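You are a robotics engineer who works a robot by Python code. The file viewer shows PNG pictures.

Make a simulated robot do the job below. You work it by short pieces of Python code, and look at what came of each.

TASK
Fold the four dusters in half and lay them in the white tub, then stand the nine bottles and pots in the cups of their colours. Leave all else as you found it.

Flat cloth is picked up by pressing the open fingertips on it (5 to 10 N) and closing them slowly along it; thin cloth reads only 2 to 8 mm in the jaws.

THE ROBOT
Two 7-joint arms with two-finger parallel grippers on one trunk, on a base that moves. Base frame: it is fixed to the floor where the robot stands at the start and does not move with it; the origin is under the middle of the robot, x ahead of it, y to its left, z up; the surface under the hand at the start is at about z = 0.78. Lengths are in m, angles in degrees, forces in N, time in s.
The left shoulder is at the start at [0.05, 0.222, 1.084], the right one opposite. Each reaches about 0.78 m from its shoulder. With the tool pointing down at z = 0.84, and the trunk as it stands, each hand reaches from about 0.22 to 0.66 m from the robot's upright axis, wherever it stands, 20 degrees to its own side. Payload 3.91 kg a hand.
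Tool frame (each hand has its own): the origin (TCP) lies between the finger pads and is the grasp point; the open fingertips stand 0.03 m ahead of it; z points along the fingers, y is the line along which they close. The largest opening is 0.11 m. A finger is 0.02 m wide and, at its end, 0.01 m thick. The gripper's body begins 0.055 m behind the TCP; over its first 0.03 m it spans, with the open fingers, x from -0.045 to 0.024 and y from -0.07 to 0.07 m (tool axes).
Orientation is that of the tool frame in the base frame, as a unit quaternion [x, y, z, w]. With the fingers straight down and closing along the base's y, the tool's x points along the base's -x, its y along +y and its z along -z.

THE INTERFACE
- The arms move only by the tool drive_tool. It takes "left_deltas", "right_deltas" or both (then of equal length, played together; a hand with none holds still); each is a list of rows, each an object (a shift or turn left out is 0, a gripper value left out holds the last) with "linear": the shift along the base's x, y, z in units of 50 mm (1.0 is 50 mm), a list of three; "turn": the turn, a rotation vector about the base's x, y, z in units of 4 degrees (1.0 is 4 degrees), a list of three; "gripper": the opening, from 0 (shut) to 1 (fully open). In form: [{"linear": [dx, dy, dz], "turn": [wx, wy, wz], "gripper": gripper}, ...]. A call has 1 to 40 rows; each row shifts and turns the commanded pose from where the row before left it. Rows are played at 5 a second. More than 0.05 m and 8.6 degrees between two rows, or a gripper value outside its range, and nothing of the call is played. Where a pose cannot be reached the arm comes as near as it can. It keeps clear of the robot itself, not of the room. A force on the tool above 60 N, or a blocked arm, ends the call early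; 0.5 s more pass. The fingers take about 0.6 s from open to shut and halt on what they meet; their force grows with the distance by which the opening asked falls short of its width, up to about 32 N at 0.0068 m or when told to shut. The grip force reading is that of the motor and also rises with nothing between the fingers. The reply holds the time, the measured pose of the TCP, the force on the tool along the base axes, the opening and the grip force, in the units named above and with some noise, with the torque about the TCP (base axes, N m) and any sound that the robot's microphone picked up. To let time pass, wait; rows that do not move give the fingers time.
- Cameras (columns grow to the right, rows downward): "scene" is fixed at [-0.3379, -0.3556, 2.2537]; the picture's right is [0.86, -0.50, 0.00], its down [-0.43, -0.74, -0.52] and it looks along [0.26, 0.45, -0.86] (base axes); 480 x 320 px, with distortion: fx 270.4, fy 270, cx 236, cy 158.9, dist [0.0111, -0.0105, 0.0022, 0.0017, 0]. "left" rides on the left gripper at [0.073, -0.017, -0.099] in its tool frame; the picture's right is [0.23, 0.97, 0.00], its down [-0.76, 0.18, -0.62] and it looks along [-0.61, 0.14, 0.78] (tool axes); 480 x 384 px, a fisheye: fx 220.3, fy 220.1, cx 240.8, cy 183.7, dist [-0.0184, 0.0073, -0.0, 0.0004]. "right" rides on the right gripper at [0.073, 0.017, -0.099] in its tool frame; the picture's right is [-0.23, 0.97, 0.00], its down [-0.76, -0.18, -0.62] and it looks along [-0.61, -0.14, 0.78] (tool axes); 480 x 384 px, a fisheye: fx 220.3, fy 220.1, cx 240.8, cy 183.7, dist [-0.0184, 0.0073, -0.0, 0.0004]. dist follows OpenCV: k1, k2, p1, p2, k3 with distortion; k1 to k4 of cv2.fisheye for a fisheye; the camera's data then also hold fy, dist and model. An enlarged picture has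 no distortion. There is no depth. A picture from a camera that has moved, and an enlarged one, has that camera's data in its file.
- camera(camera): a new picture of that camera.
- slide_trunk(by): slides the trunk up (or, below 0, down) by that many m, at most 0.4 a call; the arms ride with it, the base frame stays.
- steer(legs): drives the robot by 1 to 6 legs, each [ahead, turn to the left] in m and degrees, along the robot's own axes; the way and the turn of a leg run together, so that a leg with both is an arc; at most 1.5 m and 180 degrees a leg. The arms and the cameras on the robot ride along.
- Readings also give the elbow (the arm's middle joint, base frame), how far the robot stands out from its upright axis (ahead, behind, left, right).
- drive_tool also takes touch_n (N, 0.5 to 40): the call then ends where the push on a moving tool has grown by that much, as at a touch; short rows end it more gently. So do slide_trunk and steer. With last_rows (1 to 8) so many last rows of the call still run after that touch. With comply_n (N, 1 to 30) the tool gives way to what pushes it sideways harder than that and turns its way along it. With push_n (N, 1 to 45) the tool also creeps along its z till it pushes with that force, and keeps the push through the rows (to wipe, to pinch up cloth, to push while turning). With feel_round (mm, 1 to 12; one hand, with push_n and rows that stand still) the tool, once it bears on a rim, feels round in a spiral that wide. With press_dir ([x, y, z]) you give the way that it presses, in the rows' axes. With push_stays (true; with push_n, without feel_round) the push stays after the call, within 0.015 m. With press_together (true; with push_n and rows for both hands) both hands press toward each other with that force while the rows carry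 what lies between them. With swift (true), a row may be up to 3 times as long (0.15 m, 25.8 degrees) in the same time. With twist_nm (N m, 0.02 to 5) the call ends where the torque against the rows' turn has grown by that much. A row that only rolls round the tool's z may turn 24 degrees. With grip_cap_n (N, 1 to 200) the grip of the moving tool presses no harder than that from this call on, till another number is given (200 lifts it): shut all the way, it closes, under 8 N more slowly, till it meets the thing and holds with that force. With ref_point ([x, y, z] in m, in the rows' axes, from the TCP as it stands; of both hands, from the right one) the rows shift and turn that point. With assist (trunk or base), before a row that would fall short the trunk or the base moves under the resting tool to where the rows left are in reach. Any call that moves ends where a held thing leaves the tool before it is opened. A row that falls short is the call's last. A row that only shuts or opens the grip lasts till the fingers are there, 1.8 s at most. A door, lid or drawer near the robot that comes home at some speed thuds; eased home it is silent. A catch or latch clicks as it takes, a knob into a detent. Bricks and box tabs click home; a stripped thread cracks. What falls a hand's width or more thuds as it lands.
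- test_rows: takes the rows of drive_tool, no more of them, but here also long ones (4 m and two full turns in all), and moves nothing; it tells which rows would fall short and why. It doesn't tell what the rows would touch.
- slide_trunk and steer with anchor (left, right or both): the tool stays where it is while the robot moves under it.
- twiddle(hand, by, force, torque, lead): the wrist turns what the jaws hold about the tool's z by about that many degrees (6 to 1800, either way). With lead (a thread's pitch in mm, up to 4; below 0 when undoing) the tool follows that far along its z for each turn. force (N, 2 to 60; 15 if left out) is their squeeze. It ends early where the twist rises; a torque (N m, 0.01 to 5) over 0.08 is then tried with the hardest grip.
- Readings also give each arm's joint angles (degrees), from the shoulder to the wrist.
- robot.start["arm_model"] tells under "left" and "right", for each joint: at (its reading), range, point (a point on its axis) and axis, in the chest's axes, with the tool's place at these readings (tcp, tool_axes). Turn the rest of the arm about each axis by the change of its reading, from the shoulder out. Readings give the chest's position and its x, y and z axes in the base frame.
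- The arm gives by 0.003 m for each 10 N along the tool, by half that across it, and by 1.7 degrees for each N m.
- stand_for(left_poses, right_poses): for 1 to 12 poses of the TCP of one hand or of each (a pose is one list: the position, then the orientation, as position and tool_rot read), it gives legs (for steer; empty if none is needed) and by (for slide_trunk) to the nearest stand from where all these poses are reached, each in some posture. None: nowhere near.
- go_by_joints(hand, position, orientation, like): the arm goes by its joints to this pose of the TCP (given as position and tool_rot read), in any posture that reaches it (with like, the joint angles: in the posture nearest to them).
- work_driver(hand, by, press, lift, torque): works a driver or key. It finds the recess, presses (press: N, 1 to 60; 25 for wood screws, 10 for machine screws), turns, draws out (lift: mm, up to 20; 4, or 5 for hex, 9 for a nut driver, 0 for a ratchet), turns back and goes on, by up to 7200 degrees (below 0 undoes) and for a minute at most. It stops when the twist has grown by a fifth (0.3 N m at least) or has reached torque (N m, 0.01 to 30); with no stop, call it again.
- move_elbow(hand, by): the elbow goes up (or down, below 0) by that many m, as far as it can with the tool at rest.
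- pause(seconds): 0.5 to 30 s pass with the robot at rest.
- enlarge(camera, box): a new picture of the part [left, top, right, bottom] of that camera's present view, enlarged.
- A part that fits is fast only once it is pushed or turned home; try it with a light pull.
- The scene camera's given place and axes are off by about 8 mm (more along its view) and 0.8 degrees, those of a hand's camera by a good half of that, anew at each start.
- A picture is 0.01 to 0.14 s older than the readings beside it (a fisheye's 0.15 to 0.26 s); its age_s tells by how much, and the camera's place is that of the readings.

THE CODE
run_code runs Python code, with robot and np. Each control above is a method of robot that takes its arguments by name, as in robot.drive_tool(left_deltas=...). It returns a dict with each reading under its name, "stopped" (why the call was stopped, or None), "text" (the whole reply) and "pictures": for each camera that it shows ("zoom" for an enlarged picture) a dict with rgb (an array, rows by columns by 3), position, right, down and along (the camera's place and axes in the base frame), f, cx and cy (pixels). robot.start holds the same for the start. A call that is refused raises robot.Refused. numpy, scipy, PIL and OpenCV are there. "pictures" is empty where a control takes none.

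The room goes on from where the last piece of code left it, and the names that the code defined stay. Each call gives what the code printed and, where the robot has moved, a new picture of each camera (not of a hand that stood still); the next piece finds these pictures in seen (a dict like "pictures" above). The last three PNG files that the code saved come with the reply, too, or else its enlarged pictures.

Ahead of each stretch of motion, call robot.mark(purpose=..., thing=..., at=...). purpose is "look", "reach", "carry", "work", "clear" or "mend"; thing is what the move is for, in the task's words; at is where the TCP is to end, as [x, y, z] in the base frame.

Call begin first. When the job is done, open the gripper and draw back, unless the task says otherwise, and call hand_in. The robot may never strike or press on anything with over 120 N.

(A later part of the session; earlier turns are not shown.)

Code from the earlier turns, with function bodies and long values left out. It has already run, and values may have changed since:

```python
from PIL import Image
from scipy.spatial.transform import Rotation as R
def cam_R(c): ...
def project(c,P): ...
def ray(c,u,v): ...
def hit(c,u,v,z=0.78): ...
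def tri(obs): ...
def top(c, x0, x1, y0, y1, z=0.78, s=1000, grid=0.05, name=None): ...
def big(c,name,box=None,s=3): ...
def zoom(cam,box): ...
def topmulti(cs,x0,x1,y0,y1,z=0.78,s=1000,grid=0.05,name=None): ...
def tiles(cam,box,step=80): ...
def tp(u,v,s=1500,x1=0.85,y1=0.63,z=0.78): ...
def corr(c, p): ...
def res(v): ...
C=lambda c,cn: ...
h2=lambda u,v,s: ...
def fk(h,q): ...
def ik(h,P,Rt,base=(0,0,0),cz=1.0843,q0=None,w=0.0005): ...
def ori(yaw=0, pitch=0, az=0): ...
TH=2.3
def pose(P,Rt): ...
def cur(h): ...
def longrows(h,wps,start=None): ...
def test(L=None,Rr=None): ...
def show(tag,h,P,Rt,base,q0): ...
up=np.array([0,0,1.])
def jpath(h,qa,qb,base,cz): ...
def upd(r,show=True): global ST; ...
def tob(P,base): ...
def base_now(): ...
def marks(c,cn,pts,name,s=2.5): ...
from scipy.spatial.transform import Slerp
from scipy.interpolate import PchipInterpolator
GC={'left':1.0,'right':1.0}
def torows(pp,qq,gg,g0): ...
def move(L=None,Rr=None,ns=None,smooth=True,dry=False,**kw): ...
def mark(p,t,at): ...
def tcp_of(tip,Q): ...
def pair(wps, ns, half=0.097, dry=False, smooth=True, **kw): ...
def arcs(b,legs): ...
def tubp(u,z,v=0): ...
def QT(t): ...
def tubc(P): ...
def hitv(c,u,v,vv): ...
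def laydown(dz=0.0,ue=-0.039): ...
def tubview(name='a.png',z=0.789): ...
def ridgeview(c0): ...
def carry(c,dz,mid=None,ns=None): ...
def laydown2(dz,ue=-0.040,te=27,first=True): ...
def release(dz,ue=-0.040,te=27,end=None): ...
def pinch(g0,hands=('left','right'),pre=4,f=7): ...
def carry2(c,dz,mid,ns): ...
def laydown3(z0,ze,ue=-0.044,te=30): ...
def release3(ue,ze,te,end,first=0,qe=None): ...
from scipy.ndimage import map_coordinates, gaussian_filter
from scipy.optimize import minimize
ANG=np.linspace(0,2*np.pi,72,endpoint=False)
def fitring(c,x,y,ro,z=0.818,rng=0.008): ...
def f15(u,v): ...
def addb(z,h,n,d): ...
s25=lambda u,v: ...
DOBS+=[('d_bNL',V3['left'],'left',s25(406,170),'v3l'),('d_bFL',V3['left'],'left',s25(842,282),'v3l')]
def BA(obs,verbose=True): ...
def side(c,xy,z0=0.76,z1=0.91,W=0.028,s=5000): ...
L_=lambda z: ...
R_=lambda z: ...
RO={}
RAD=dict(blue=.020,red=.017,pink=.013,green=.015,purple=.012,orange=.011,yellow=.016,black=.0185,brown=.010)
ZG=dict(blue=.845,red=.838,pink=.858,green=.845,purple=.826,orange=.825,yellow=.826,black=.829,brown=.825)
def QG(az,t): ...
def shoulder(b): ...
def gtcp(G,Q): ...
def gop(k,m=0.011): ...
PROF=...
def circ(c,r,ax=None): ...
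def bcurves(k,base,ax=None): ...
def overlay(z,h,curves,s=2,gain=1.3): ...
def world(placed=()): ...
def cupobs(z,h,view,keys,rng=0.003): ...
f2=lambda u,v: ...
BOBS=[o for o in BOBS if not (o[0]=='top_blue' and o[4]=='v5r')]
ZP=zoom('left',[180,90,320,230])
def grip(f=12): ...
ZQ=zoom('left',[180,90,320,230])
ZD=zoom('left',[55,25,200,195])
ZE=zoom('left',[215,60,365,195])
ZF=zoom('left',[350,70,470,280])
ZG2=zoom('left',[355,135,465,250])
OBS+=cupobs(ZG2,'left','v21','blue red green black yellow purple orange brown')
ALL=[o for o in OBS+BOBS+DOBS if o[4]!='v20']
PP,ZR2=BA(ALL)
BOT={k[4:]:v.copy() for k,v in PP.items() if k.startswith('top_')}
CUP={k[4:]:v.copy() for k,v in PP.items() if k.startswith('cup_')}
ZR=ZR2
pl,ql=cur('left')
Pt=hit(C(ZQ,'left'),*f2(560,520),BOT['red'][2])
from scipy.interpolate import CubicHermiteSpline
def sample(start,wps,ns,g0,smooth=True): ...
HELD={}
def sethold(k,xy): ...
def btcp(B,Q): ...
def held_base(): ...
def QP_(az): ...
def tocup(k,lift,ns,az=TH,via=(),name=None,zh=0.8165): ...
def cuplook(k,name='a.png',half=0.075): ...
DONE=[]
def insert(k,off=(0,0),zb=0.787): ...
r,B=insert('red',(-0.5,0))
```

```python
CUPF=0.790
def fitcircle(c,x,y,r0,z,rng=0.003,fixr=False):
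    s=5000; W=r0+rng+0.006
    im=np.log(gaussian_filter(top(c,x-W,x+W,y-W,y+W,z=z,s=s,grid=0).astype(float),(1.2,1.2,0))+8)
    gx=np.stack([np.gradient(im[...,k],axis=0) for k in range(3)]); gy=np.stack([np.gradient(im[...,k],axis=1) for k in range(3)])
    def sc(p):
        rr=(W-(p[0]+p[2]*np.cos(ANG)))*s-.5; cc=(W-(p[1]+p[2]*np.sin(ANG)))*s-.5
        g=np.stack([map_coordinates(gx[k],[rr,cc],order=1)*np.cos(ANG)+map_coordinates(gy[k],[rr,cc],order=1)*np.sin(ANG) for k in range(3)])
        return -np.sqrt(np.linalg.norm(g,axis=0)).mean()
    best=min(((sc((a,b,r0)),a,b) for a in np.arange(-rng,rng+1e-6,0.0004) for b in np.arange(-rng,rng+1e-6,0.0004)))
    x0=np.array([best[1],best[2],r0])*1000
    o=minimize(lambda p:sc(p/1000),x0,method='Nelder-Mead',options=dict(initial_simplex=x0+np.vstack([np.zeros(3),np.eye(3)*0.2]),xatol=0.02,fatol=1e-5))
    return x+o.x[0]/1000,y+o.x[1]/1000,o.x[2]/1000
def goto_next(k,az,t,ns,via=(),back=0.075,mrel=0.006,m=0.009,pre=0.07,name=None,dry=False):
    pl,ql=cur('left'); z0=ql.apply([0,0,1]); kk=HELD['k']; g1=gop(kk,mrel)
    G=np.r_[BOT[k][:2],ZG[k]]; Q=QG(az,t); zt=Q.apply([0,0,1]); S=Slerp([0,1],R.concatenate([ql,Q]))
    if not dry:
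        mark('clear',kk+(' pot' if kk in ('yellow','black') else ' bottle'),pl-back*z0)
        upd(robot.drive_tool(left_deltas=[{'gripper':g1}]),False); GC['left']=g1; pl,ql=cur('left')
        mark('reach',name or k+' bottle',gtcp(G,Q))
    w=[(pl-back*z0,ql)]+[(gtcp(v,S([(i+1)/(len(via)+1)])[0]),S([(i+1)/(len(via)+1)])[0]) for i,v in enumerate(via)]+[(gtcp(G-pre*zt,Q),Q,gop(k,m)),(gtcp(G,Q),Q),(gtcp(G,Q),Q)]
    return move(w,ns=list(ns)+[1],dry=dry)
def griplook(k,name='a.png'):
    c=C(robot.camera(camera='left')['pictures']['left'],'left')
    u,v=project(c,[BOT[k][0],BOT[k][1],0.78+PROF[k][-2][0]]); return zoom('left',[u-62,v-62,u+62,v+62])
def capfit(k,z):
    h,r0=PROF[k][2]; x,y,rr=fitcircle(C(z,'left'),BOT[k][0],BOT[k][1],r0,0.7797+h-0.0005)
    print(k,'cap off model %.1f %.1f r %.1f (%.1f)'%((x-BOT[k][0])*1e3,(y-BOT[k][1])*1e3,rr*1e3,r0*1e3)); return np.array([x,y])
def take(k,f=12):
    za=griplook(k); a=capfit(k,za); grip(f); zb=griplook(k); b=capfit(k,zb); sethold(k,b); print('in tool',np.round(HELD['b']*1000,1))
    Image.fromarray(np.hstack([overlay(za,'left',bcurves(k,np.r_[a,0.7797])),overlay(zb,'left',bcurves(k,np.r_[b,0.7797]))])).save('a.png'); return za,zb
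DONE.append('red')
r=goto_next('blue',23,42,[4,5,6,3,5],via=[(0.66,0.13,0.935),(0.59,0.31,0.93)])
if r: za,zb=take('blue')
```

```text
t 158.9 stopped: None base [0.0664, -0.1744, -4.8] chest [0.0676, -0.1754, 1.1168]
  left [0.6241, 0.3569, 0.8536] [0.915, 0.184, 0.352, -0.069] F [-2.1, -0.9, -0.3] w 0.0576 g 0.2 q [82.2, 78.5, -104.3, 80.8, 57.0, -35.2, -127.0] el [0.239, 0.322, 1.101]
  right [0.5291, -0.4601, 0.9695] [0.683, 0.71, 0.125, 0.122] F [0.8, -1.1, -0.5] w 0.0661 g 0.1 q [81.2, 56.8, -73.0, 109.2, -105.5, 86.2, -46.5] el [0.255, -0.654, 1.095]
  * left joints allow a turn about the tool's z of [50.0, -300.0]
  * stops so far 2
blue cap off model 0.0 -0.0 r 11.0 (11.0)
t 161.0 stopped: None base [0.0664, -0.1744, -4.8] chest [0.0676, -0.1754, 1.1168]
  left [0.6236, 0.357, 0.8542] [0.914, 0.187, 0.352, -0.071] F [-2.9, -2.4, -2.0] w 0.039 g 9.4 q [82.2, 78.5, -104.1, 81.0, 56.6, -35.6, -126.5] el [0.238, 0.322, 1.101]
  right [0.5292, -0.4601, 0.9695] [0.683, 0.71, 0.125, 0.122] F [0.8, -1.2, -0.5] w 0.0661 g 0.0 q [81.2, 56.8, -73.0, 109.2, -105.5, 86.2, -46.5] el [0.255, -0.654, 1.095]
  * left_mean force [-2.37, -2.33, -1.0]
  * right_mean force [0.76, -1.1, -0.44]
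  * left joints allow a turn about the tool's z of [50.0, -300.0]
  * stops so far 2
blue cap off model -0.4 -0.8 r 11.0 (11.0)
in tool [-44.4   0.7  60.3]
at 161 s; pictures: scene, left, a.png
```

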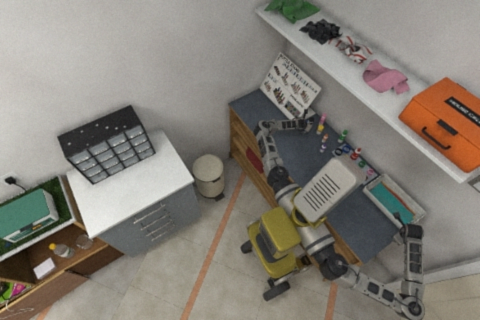

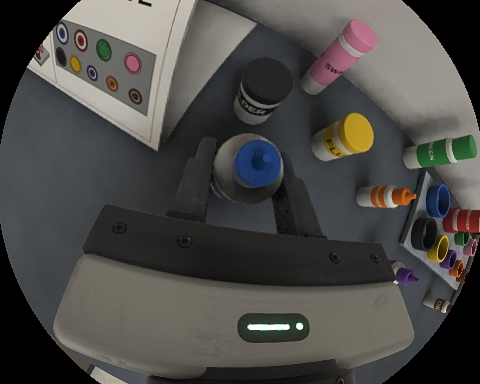

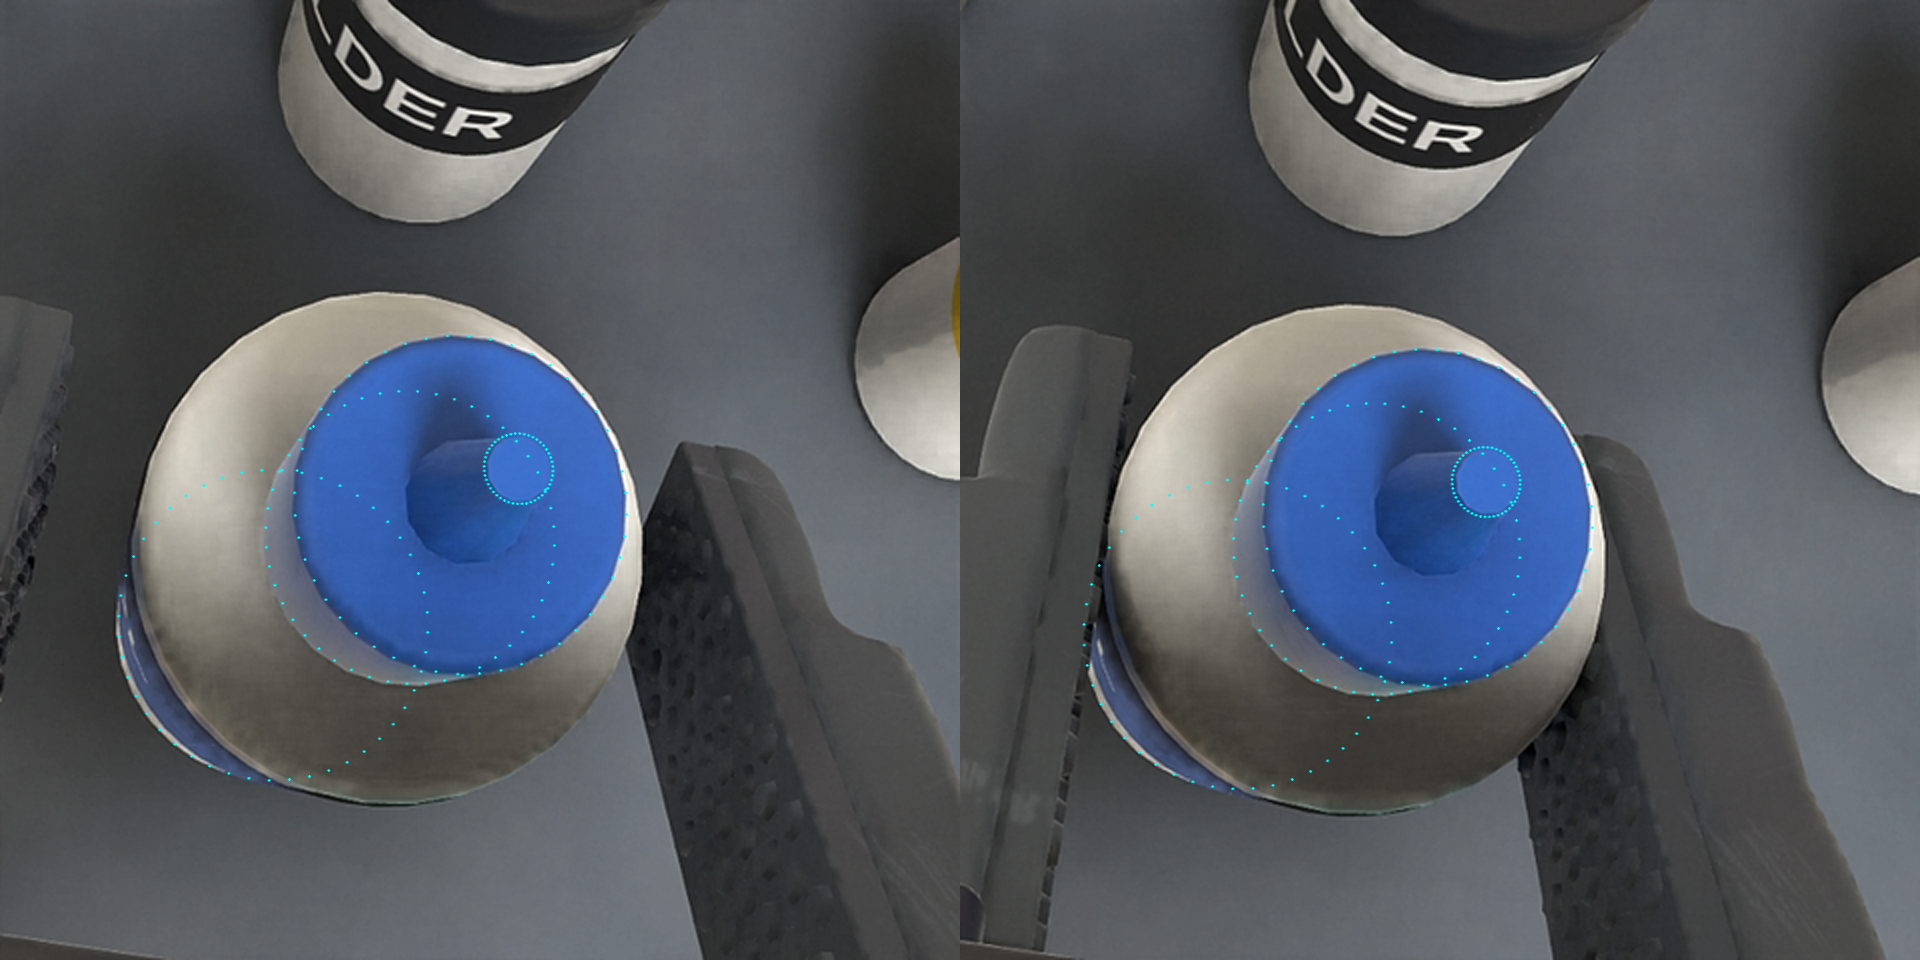

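```python
V22=dict(seen); ZY=zoom('left',[225,15,385,175])
r=tocup('blue',0.878,[2,3,10,5])
if r:
    z1,z2=cuplook('blue')
```

```text
t 165.5 stopped: None base [0.0664, -0.1744, -4.8] chest [0.0677, -0.1754, 1.109]
  left [0.762, 0.0924, 0.8901] [0.933, 0.019, 0.36, -0.005] F [-4.2, -2.2, -1.1] w 0.039 g 9.7 q [88.4, 43.3, -103.3, 68.8, 62.8, -43.3, -130.7] el [0.382, 0.211, 1.098]
  right [0.5292, -0.4601, 0.9695] [0.683, 0.71, 0.125, 0.122] F [1.0, -2.2, -0.7] w 0.0661 g 0.1 q [82.8, 56.7, -73.5, 109.0, -104.4, 86.7, -46.6] el [0.255, -0.654, 1.092]
  * left joints allow a turn about the tool's z of [40.0, -360.0]
  * stops so far 2
base - cup [ 0.2 -0.4  5.9] axis [-0.1   0.14]
at 166 s; pictures: scene, left, a.png
```

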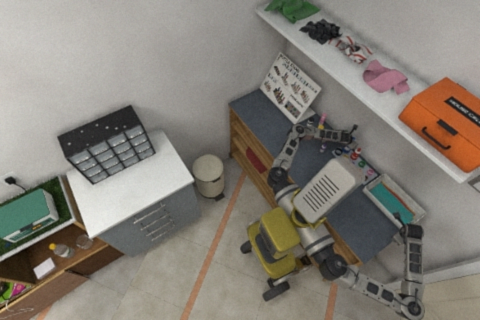

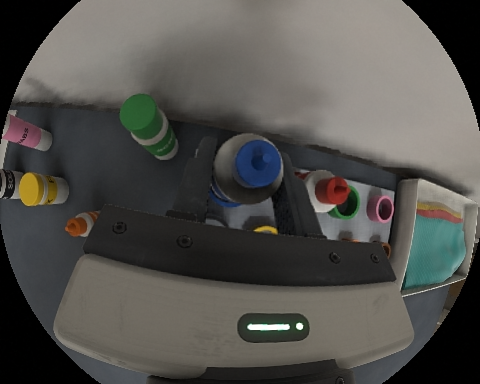

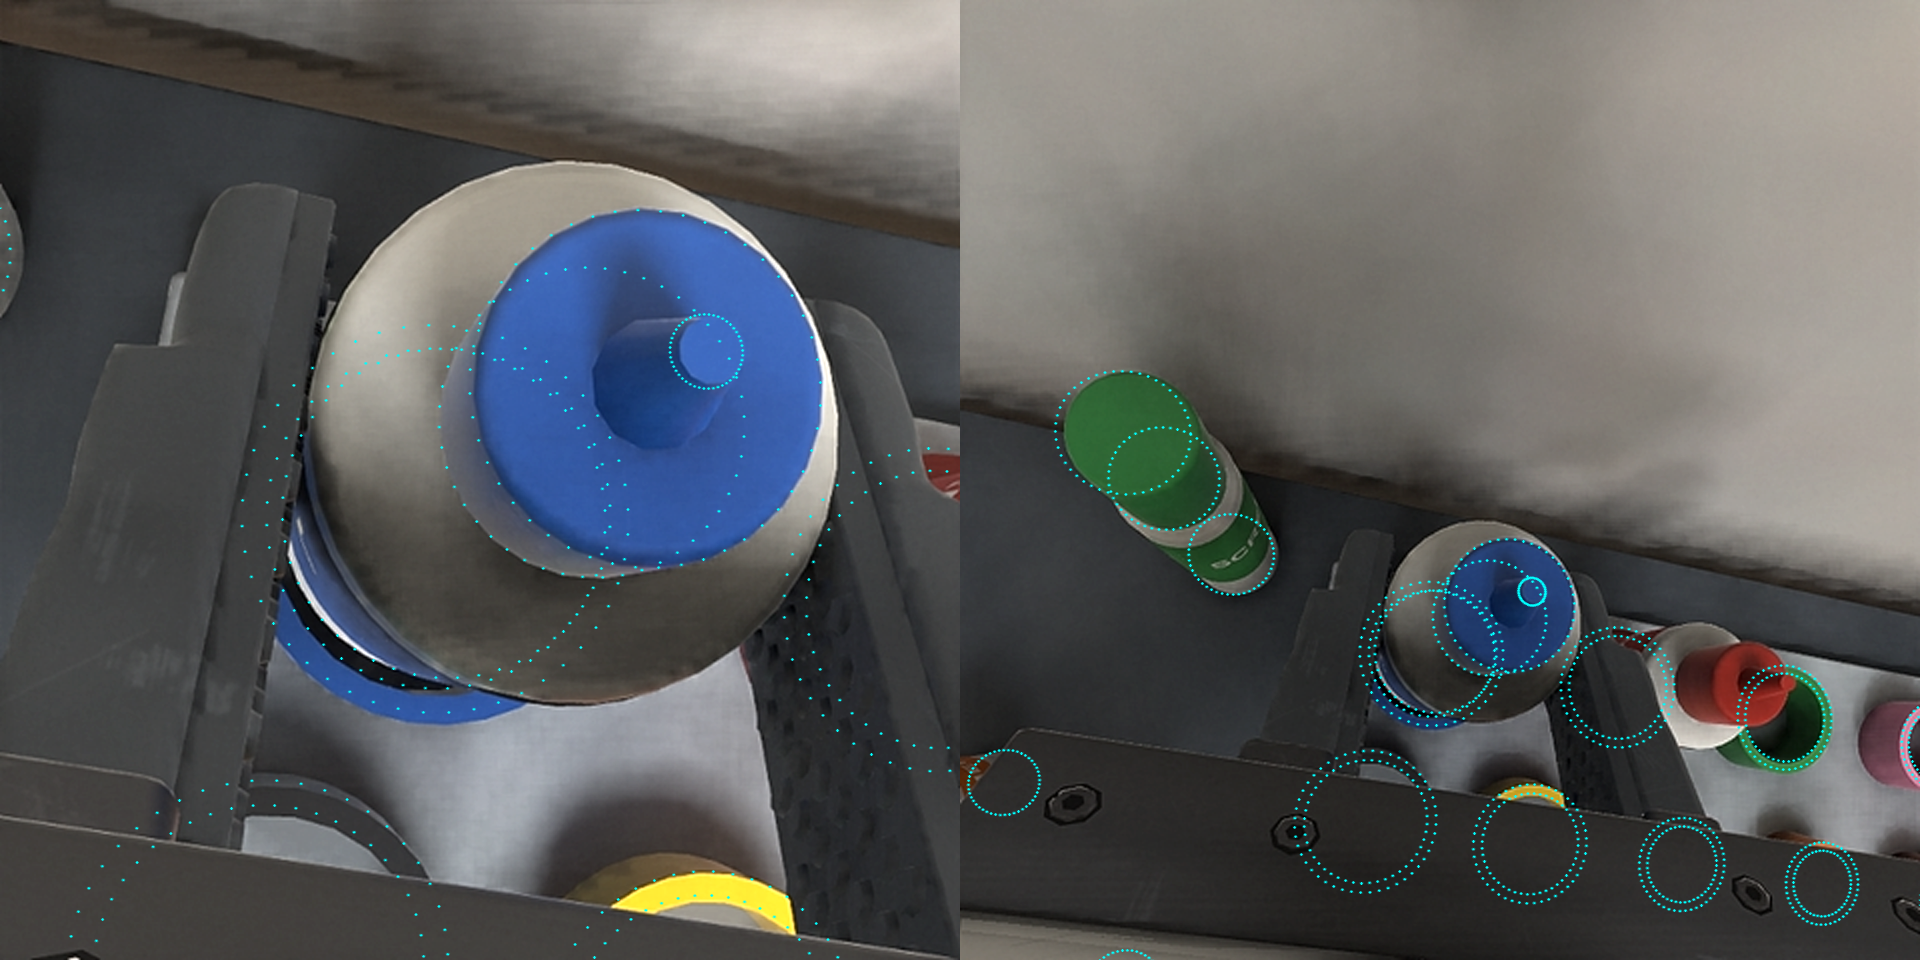

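```python
r,B=insert('blue',(-0.4,0),zb=0.788)
z1,z2=cuplook('blue')
for az,t in ((26,50),(24,48),(28,50)):
    print(az,t); goto_next('pink',az,t,[4,5,4,4,5],via=[(0.69,0.20,0.935),(0.69,0.285,0.93)],m=0.008,dry=True)
```

```text
t 167.8 stopped: stopped in row 7 (left hand): the force on the tool changed by as much as was asked; the commanded pose now lies on the row's line, as far along as the tool got base [0.0664, -0.1744, -4.8] chest [0.0676, -0.1754, 1.109]
  left [0.7618, 0.0927, 0.866] [0.933, 0.019, 0.358, -0.006] F [-2.7, -2.9, -0.2] w 0.039 g 10.0 q [85.7, 42.4, -103.4, 67.0, 61.2, -40.9, -129.7] el [0.384, 0.207, 1.087]
  right [0.5291, -0.4602, 0.9694] [0.683, 0.71, 0.125, 0.122] F [1.4, -2.0, -0.8] w 0.0661 g 0.0 q [82.8, 56.7, -73.5, 109.0, -104.4, 86.7, -46.6] el [0.255, -0.654, 1.092]
  * left joints allow a turn about the tool's z of [50.0, -360.0]
  * stops so far 2
  * stopped in row 7 (left hand) the force on the tool changed by as much as was asked; the commanded pose now lies on the row's line, as far along as the tool got
base now [0.769 0.092 0.791] off cup [-0.3  0.1]
base - cup [ -0.3   0.1 -18.2] axis [0.12 0.04]
26 50
TEST: every row is in reach
24 48
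TEST: every row is in reach
28 50
TEST: every row is in reach
at 168 s; pictures: scene, left, a.png
```

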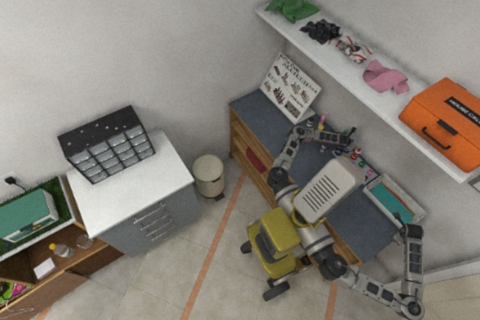

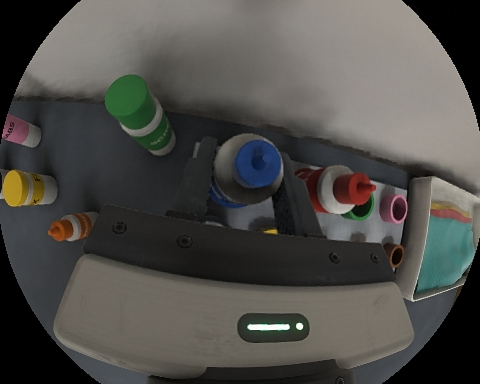

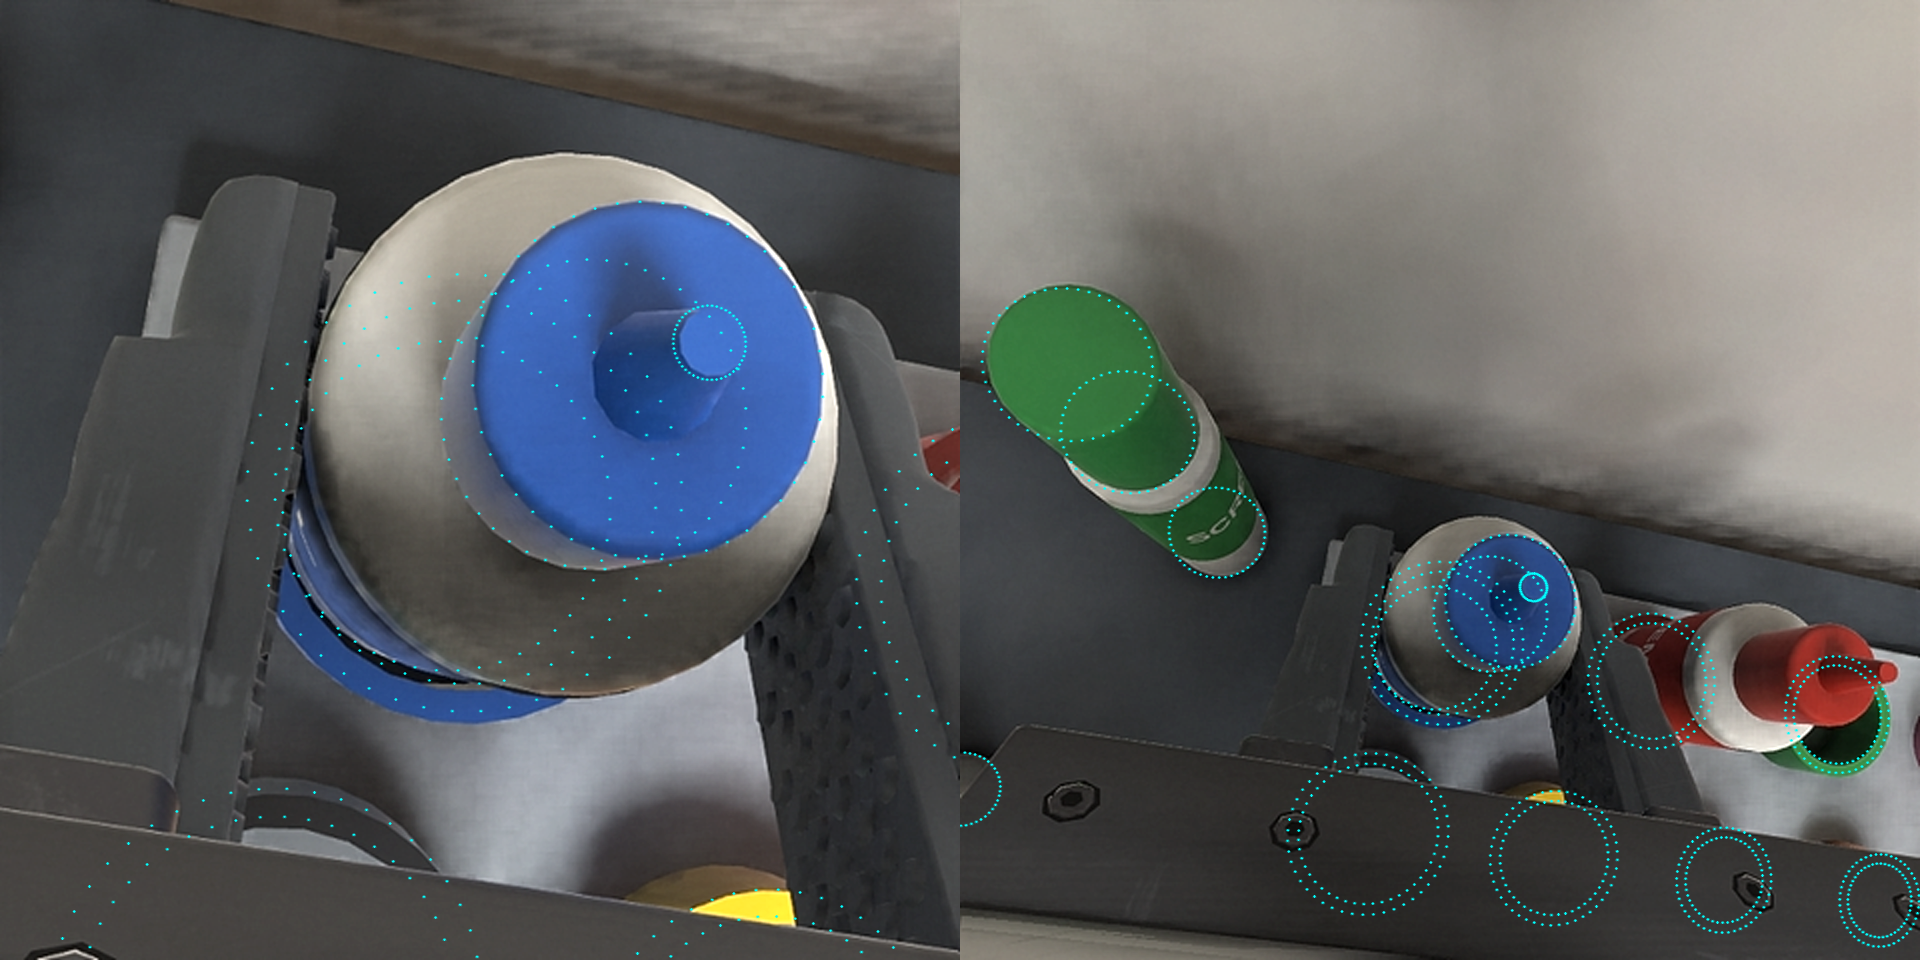

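```python
DONE.append('blue')
r=goto_next('pink',26,49,[4,5,6,5],via=[(0.70,0.195,0.93)],m=0.008)
if r: za,zb=take('pink',10)
```

```text
t 172.8 stopped: None base [0.0664, -0.1744, -4.8] chest [0.0677, -0.1755, 1.1091]
  left [0.7626, 0.3411, 0.8659] [0.887, 0.204, 0.403, -0.092] F [-3.4, -1.9, 0.1] w 0.042 g 0.0 q [80.1, 49.4, -100.5, 40.6, 67.4, -30.5, -137.0] el [0.359, 0.236, 1.07]
  right [0.5292, -0.4601, 0.9695] [0.683, 0.709, 0.126, 0.122] F [1.9, -1.5, -0.6] w 0.0661 g 0.1 q [82.8, 56.7, -73.5, 109.0, -104.4, 86.7, -46.6] el [0.255, -0.654, 1.092]
  * left joints allow a turn about the tool's z of [40.0, -360.0]
  * stops so far 2
pink cap off model 0.6 -1.2 r 14.0 (13.8)
t 174.4 stopped: None base [0.0664, -0.1744, -4.8] chest [0.0676, -0.1754, 1.1091]
  left [0.7626, 0.341, 0.8659] [0.887, 0.204, 0.403, -0.092] F [-3.4, -2.1, -0.1] w 0.0268 g 8.7 q [80.1, 49.4, -100.6, 40.6, 67.3, -30.5, -137.0] el [0.359, 0.236, 1.07]
  right [0.5292, -0.4601, 0.9696] [0.683, 0.709, 0.126, 0.122] F [1.9, -1.4, -0.5] w 0.0661 g 0.1 q [82.8, 56.7, -73.5, 109.0, -104.4, 86.7, -46.6] el [0.255, -0.654, 1.092]
  * left_mean force [-3.49, -2.03, 0.06]
  * right_mean force [1.88, -1.47, -0.61]
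  * left joints allow a turn about the tool's z of [40.0, -360.0]
  * stops so far 2
pink cap off model -0.5 -1.1 r 14.1 (13.8)
in tool [-59.4   0.9  63. ]
at 174 s; pictures: scene, left, a.png
```

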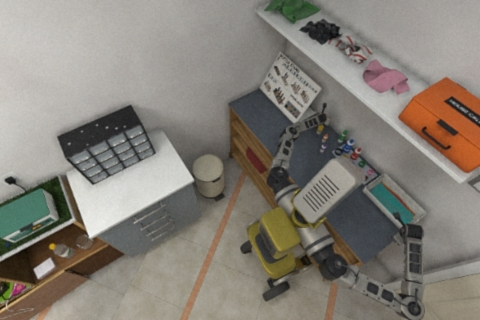

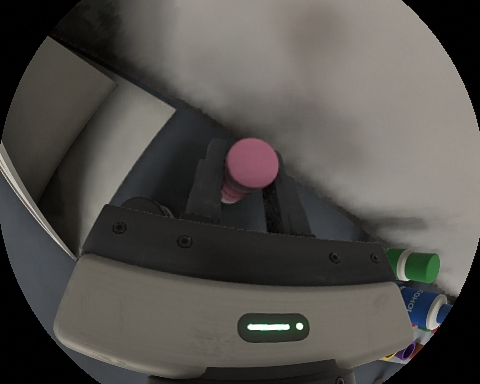

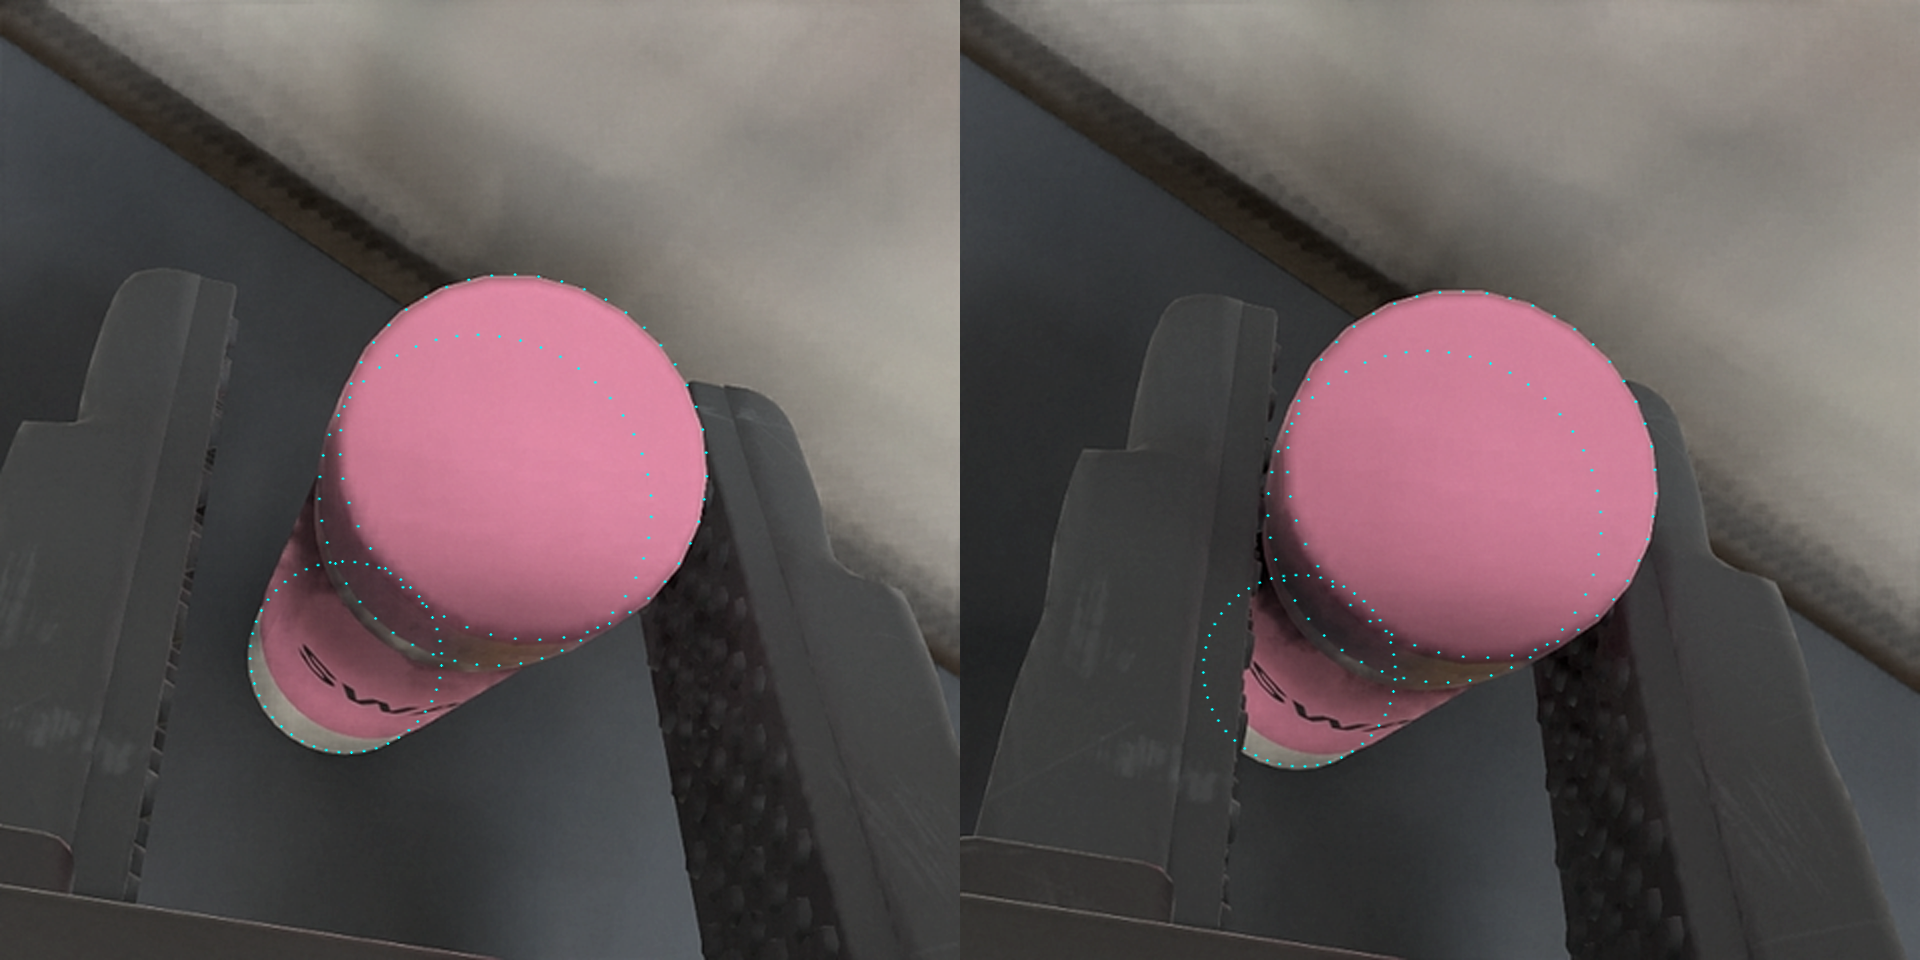

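```python
r=tocup('pink',0.878,[2,3,5,5,5,4],via=[(0.712,0.18,0.882),(0.714,0.0,0.875)],name='pink bottle')
if r:
    z1,z2=cuplook('pink')
```

```text
t 179.6 stopped: None base [0.0664, -0.1744, -4.8] chest [0.0676, -0.1755, 1.1092]
  left [0.7687, -0.1068, 0.9022] [0.91, 0.019, 0.414, -0.007] F [-2.3, -4.1, -1.1] w 0.0268 g 9.2 q [87.4, 18.1, -102.8, 63.5, 45.8, -53.3, -105.6] el [0.43, 0.09, 1.092]
  right [0.5292, -0.4601, 0.9695] [0.683, 0.71, 0.125, 0.122] F [1.7, -1.5, -0.4] w 0.0661 g 0.0 q [82.8, 56.7, -73.5, 109.0, -104.4, 86.7, -46.6] el [0.255, -0.654, 1.092]
  * left joints allow a turn about the tool's z of [80.0, -340.0]
  * stops so far 2
base - cup [-0.4  0.3  6.3] axis [-0.07  0.1 ]
at 180 s; pictures: scene, left, a.png
```

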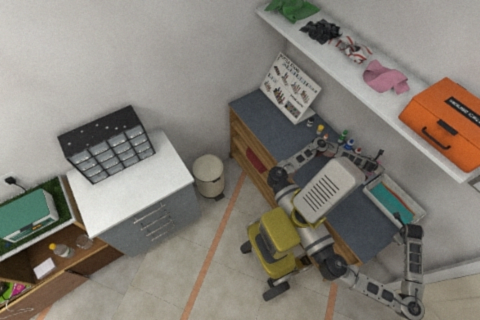

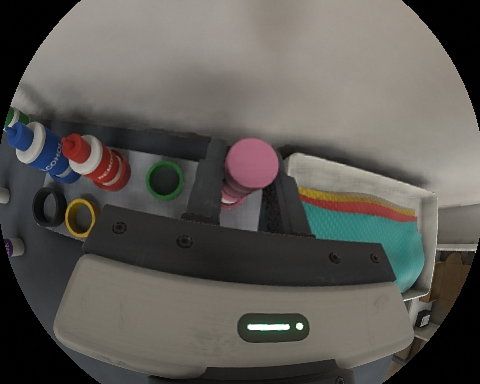

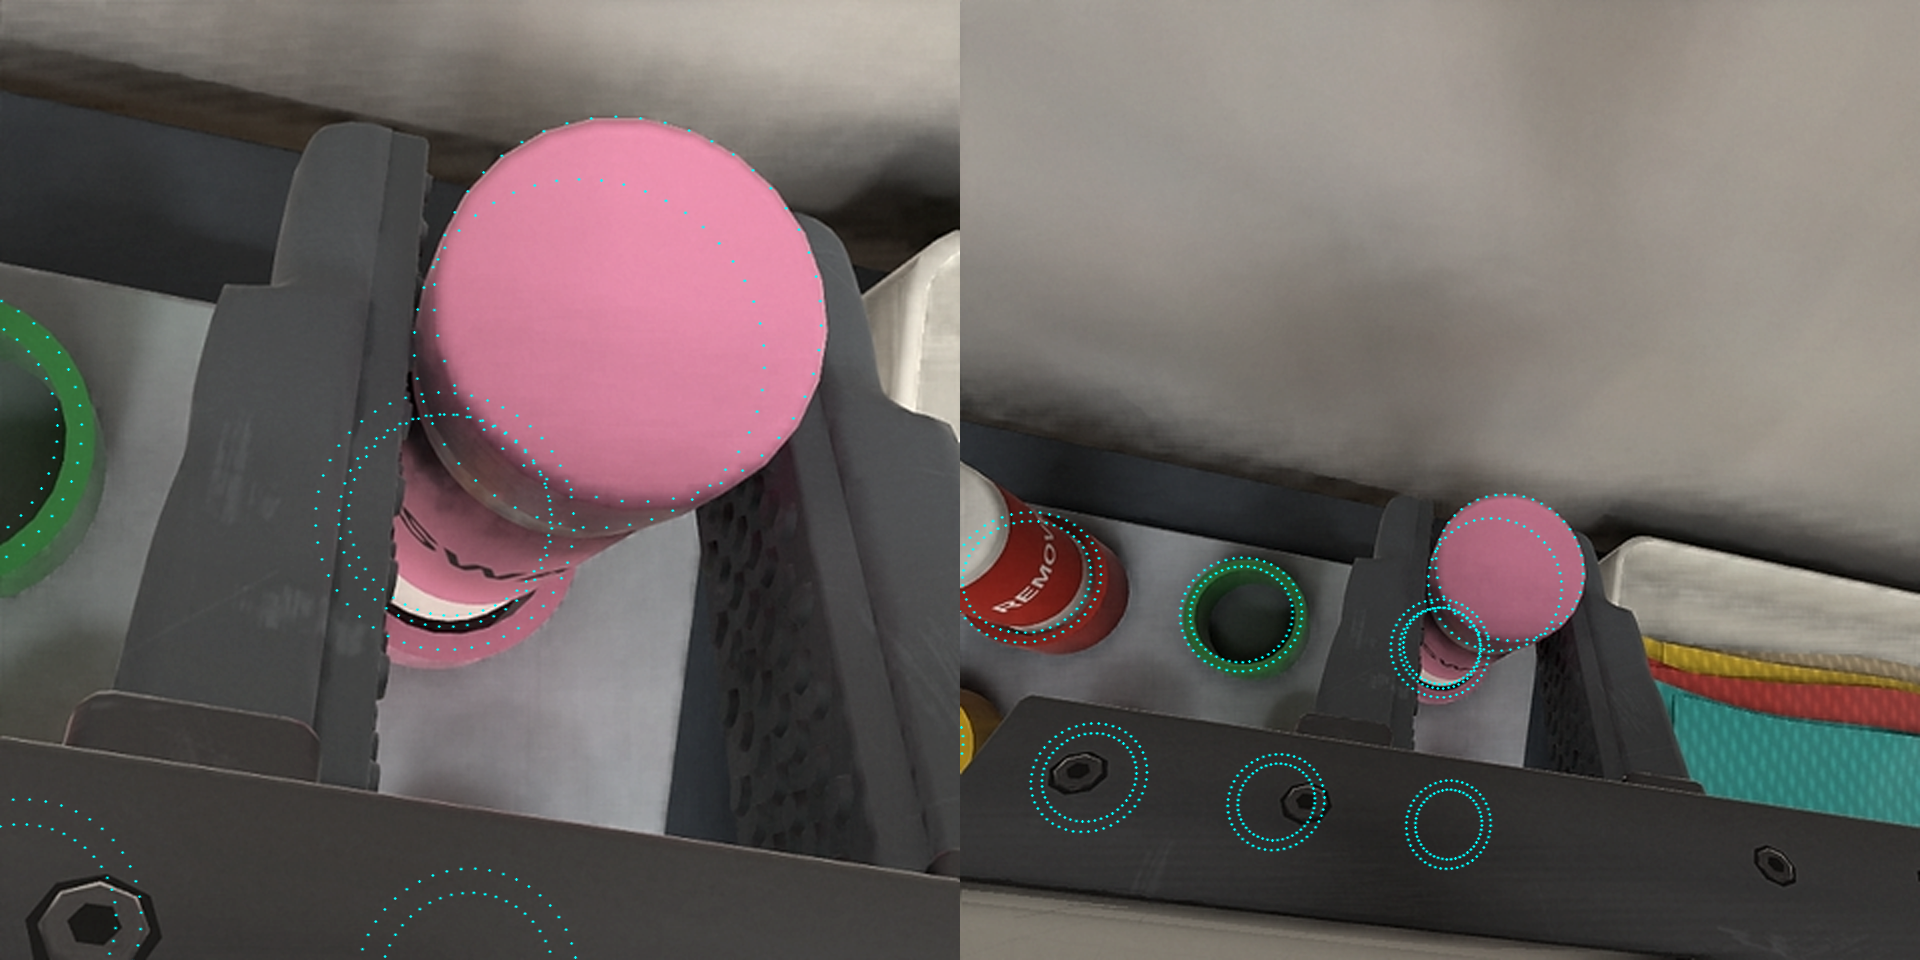

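```python
zz=zoom('left',[135,145,200,215]); x,y,ro,q=fitring(C(zz,'left'),CUP['green'][0],CUP['green'][1],RO['green'],z=ZR,rng=0.003)
off=np.array([x,y])*1e3-CUP['green'][:2]*1e3; print(off,ro-RO['green'])
zz=zoom('left',[205,170,270,225])
B,ax=held_base()
cv=[circ(CUP['pink']+np.r_[off/1e3,0],RO['pink']),circ(CUP['pink']+np.r_[off/1e3,0],RO['pink']-0.003)]+bcurves('pink',B,ax)[:1]
Image.fromarray(overlay(zz,'left',cv)).save('a.png')
```

```text
[-0.683 -1.424] -8.419576216399036e-05
at 180 s; pictures: a.png
```

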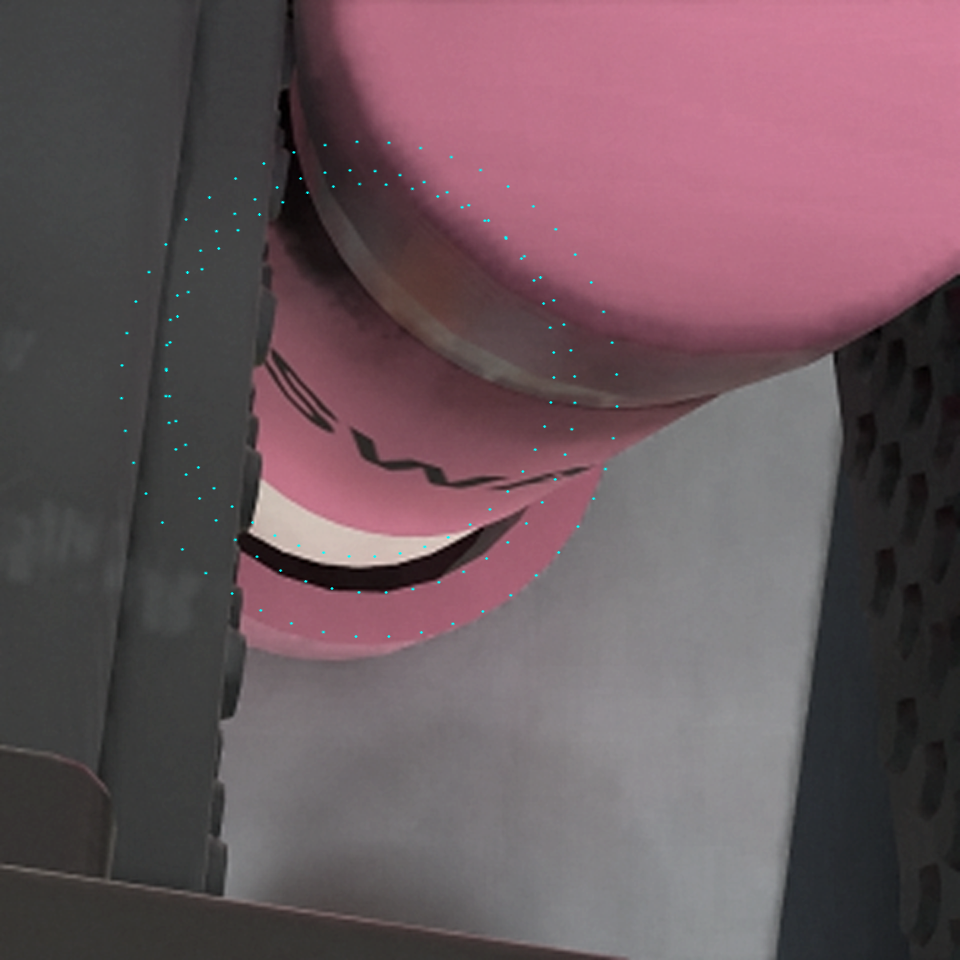

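```python
r,B=insert('pink',(-0.4,-1.3),zb=0.788)
z1,z2=cuplook('pink')
```

```text
t 181.8 stopped: stopped in row 7 (left hand): the force on the tool changed by as much as was asked; the commanded pose now lies on the row's line, as far along as the tool got base [0.0664, -0.1744, -4.8] chest [0.0676, -0.1754, 1.1091]
  left [0.7696, -0.1087, 0.8781] [0.91, 0.019, 0.414, -0.007] F [-2.2, -1.7, -0.8] w 0.0268 g 9.3 q [84.8, 16.8, -103.2, 61.0, 43.6, -51.3, -104.3] el [0.43, 0.084, 1.078]
  right [0.5291, -0.4601, 0.9695] [0.683, 0.71, 0.125, 0.122] F [0.8, -1.5, 0.4] w 0.0661 g 0.1 q [82.8, 56.7, -73.5, 109.0, -104.4, 86.7, -46.6] el [0.255, -0.654, 1.092]
  * left joints allow a turn about the tool's z of [80.0, -340.0]
  * stops so far 2
  * stopped in row 7 (left hand) the force on the tool changed by as much as was asked; the commanded pose now lies on the row's line, as far along as the tool got
base now [ 0.778 -0.11   0.792] off cup [ 0.5 -1.6]
base - cup [  0.5  -1.6 -17.8] axis [-0.07  0.1 ]
at 182 s; pictures: scene, left, a.png
```

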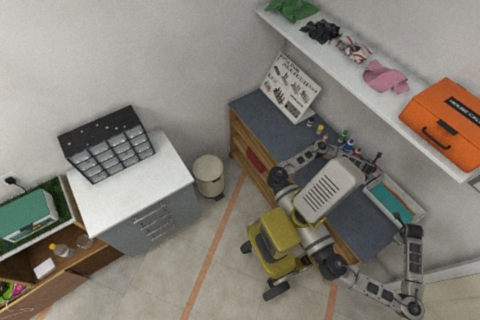

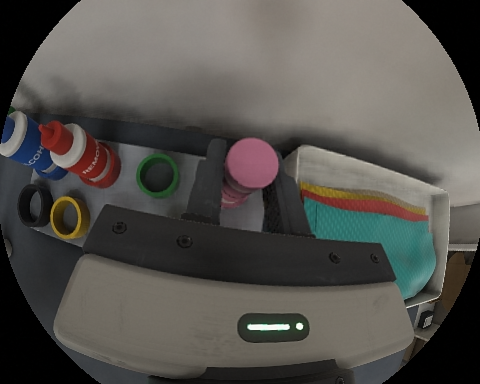

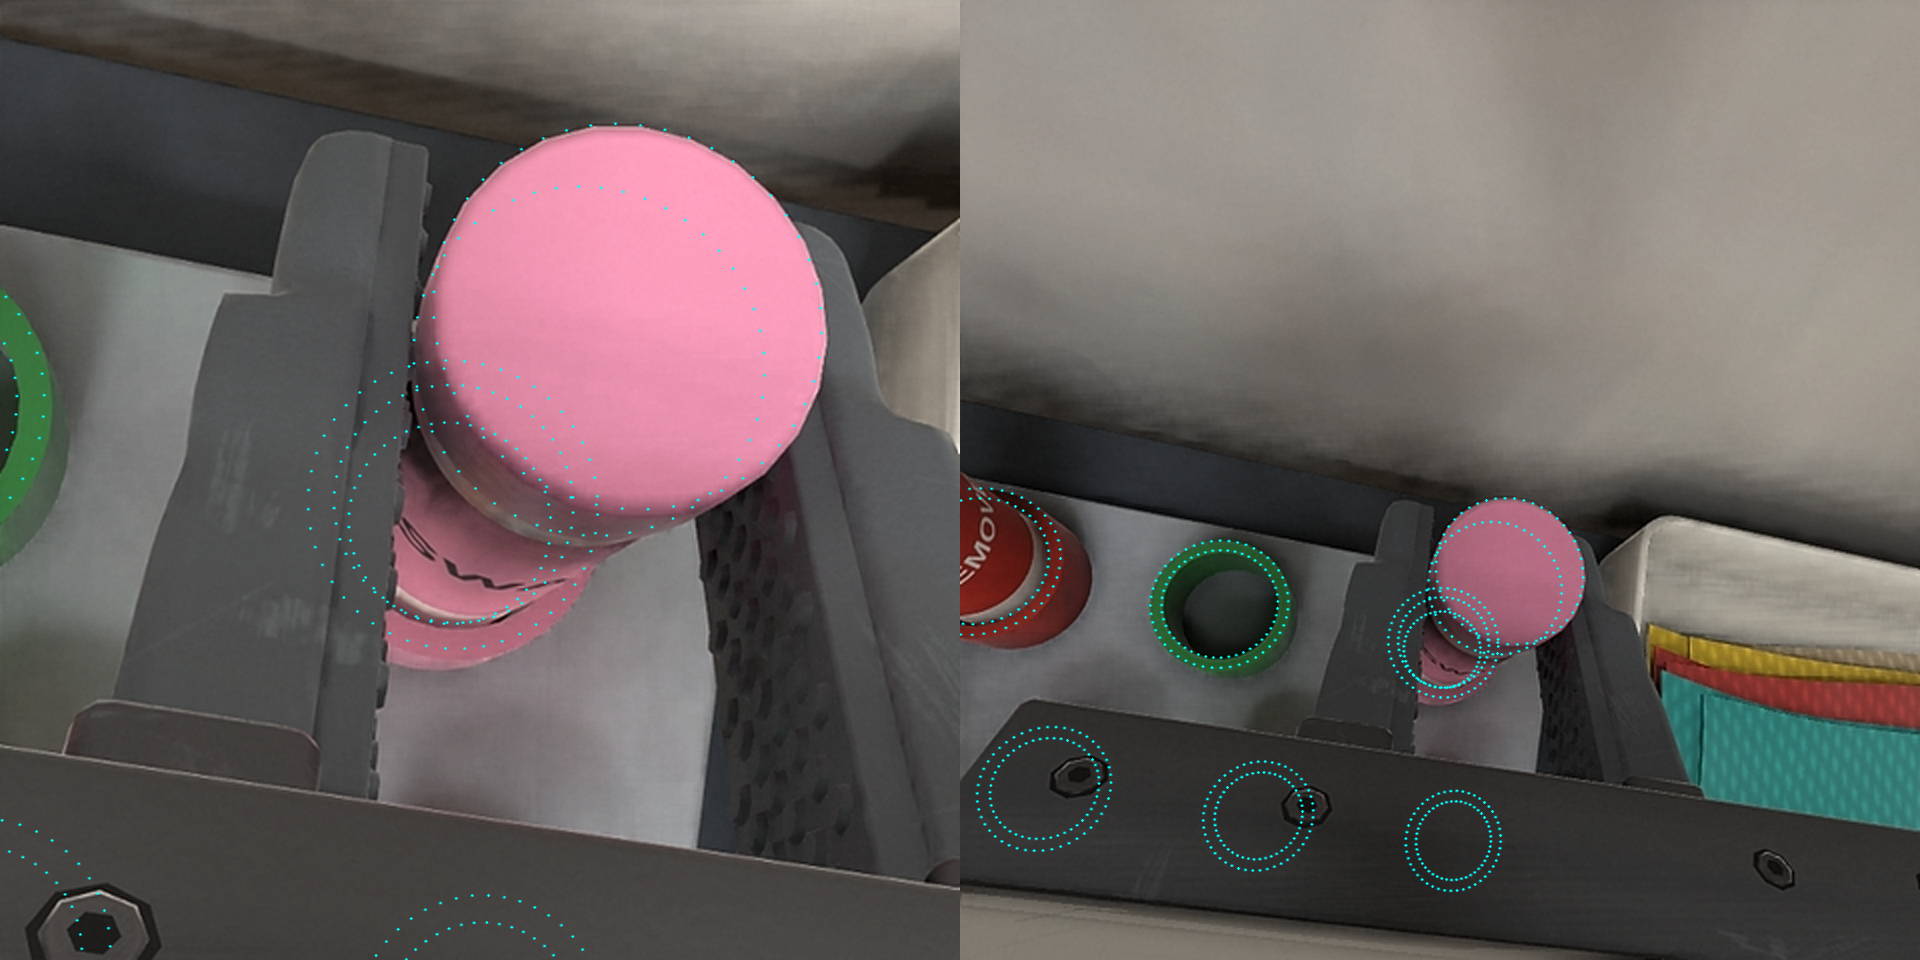

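```python
DONE.append('pink'); ZG['green']=0.878; RAD['green']=0.0126
r=goto_next('green',4,42,[4,4,5,4,4],via=[(0.705,-0.02,0.94),(0.715,0.135,0.945)],m=0.009,pre=0.065)
if r: za,zb=take('green',12)
```

```text
t 187.2 stopped: None base [0.0664, -0.1744, -4.8] chest [0.0677, -0.1754, 1.1089]
  left [0.7833, 0.1689, 0.8866] [0.933, 0.035, 0.359, -0.014] F [-3.9, -1.5, -1.2] w 0.0439 g 0.0 q [86.8, 43.9, -102.7, 54.5, 75.7, -38.1, -148.4] el [0.38, 0.213, 1.092]
  right [0.5292, -0.4601, 0.9695] [0.683, 0.709, 0.126, 0.122] F [-0.1, 0.4, -0.1] w 0.0661 g 0.0 q [82.8, 56.7, -73.5, 109.0, -104.4, 86.7, -46.6] el [0.255, -0.654, 1.092]
  * left joints allow a turn about the tool's z of [20.0, -330.0]
  * stops so far 2
green cap off model 2.3 -0.8 r 12.7 (12.6)
t 188.9 stopped: None base [0.0664, -0.1744, -4.8] chest [0.0677, -0.1754, 1.1089]
  left [0.783, 0.1697, 0.8866] [0.933, 0.035, 0.359, -0.013] F [-2.7, -2.4, -2.1] w 0.0283 g 10.2 q [86.8, 44.0, -102.6, 54.6, 75.7, -38.1, -148.5] el [0.38, 0.214, 1.092]
  right [0.5292, -0.4602, 0.9695] [0.683, 0.709, 0.126, 0.122] F [-0.2, 0.3, 0.0] w 0.0661 g 0.1 q [82.8, 56.7, -73.5, 109.0, -104.4, 86.7, -46.6] el [0.255, -0.654, 1.092]
  * left_mean force [-2.97, -2.33, -1.66]
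  * right_mean force [-0.16, 0.33, 0.01]
  * left joints allow a turn about the tool's z of [20.0, -330.0]
  * stops so far 2
green cap off model 0.7 0.1 r 12.8 (12.6)
in tool [-64.6   0.6  85.7]
at 189 s; pictures: scene, left, a.png
```

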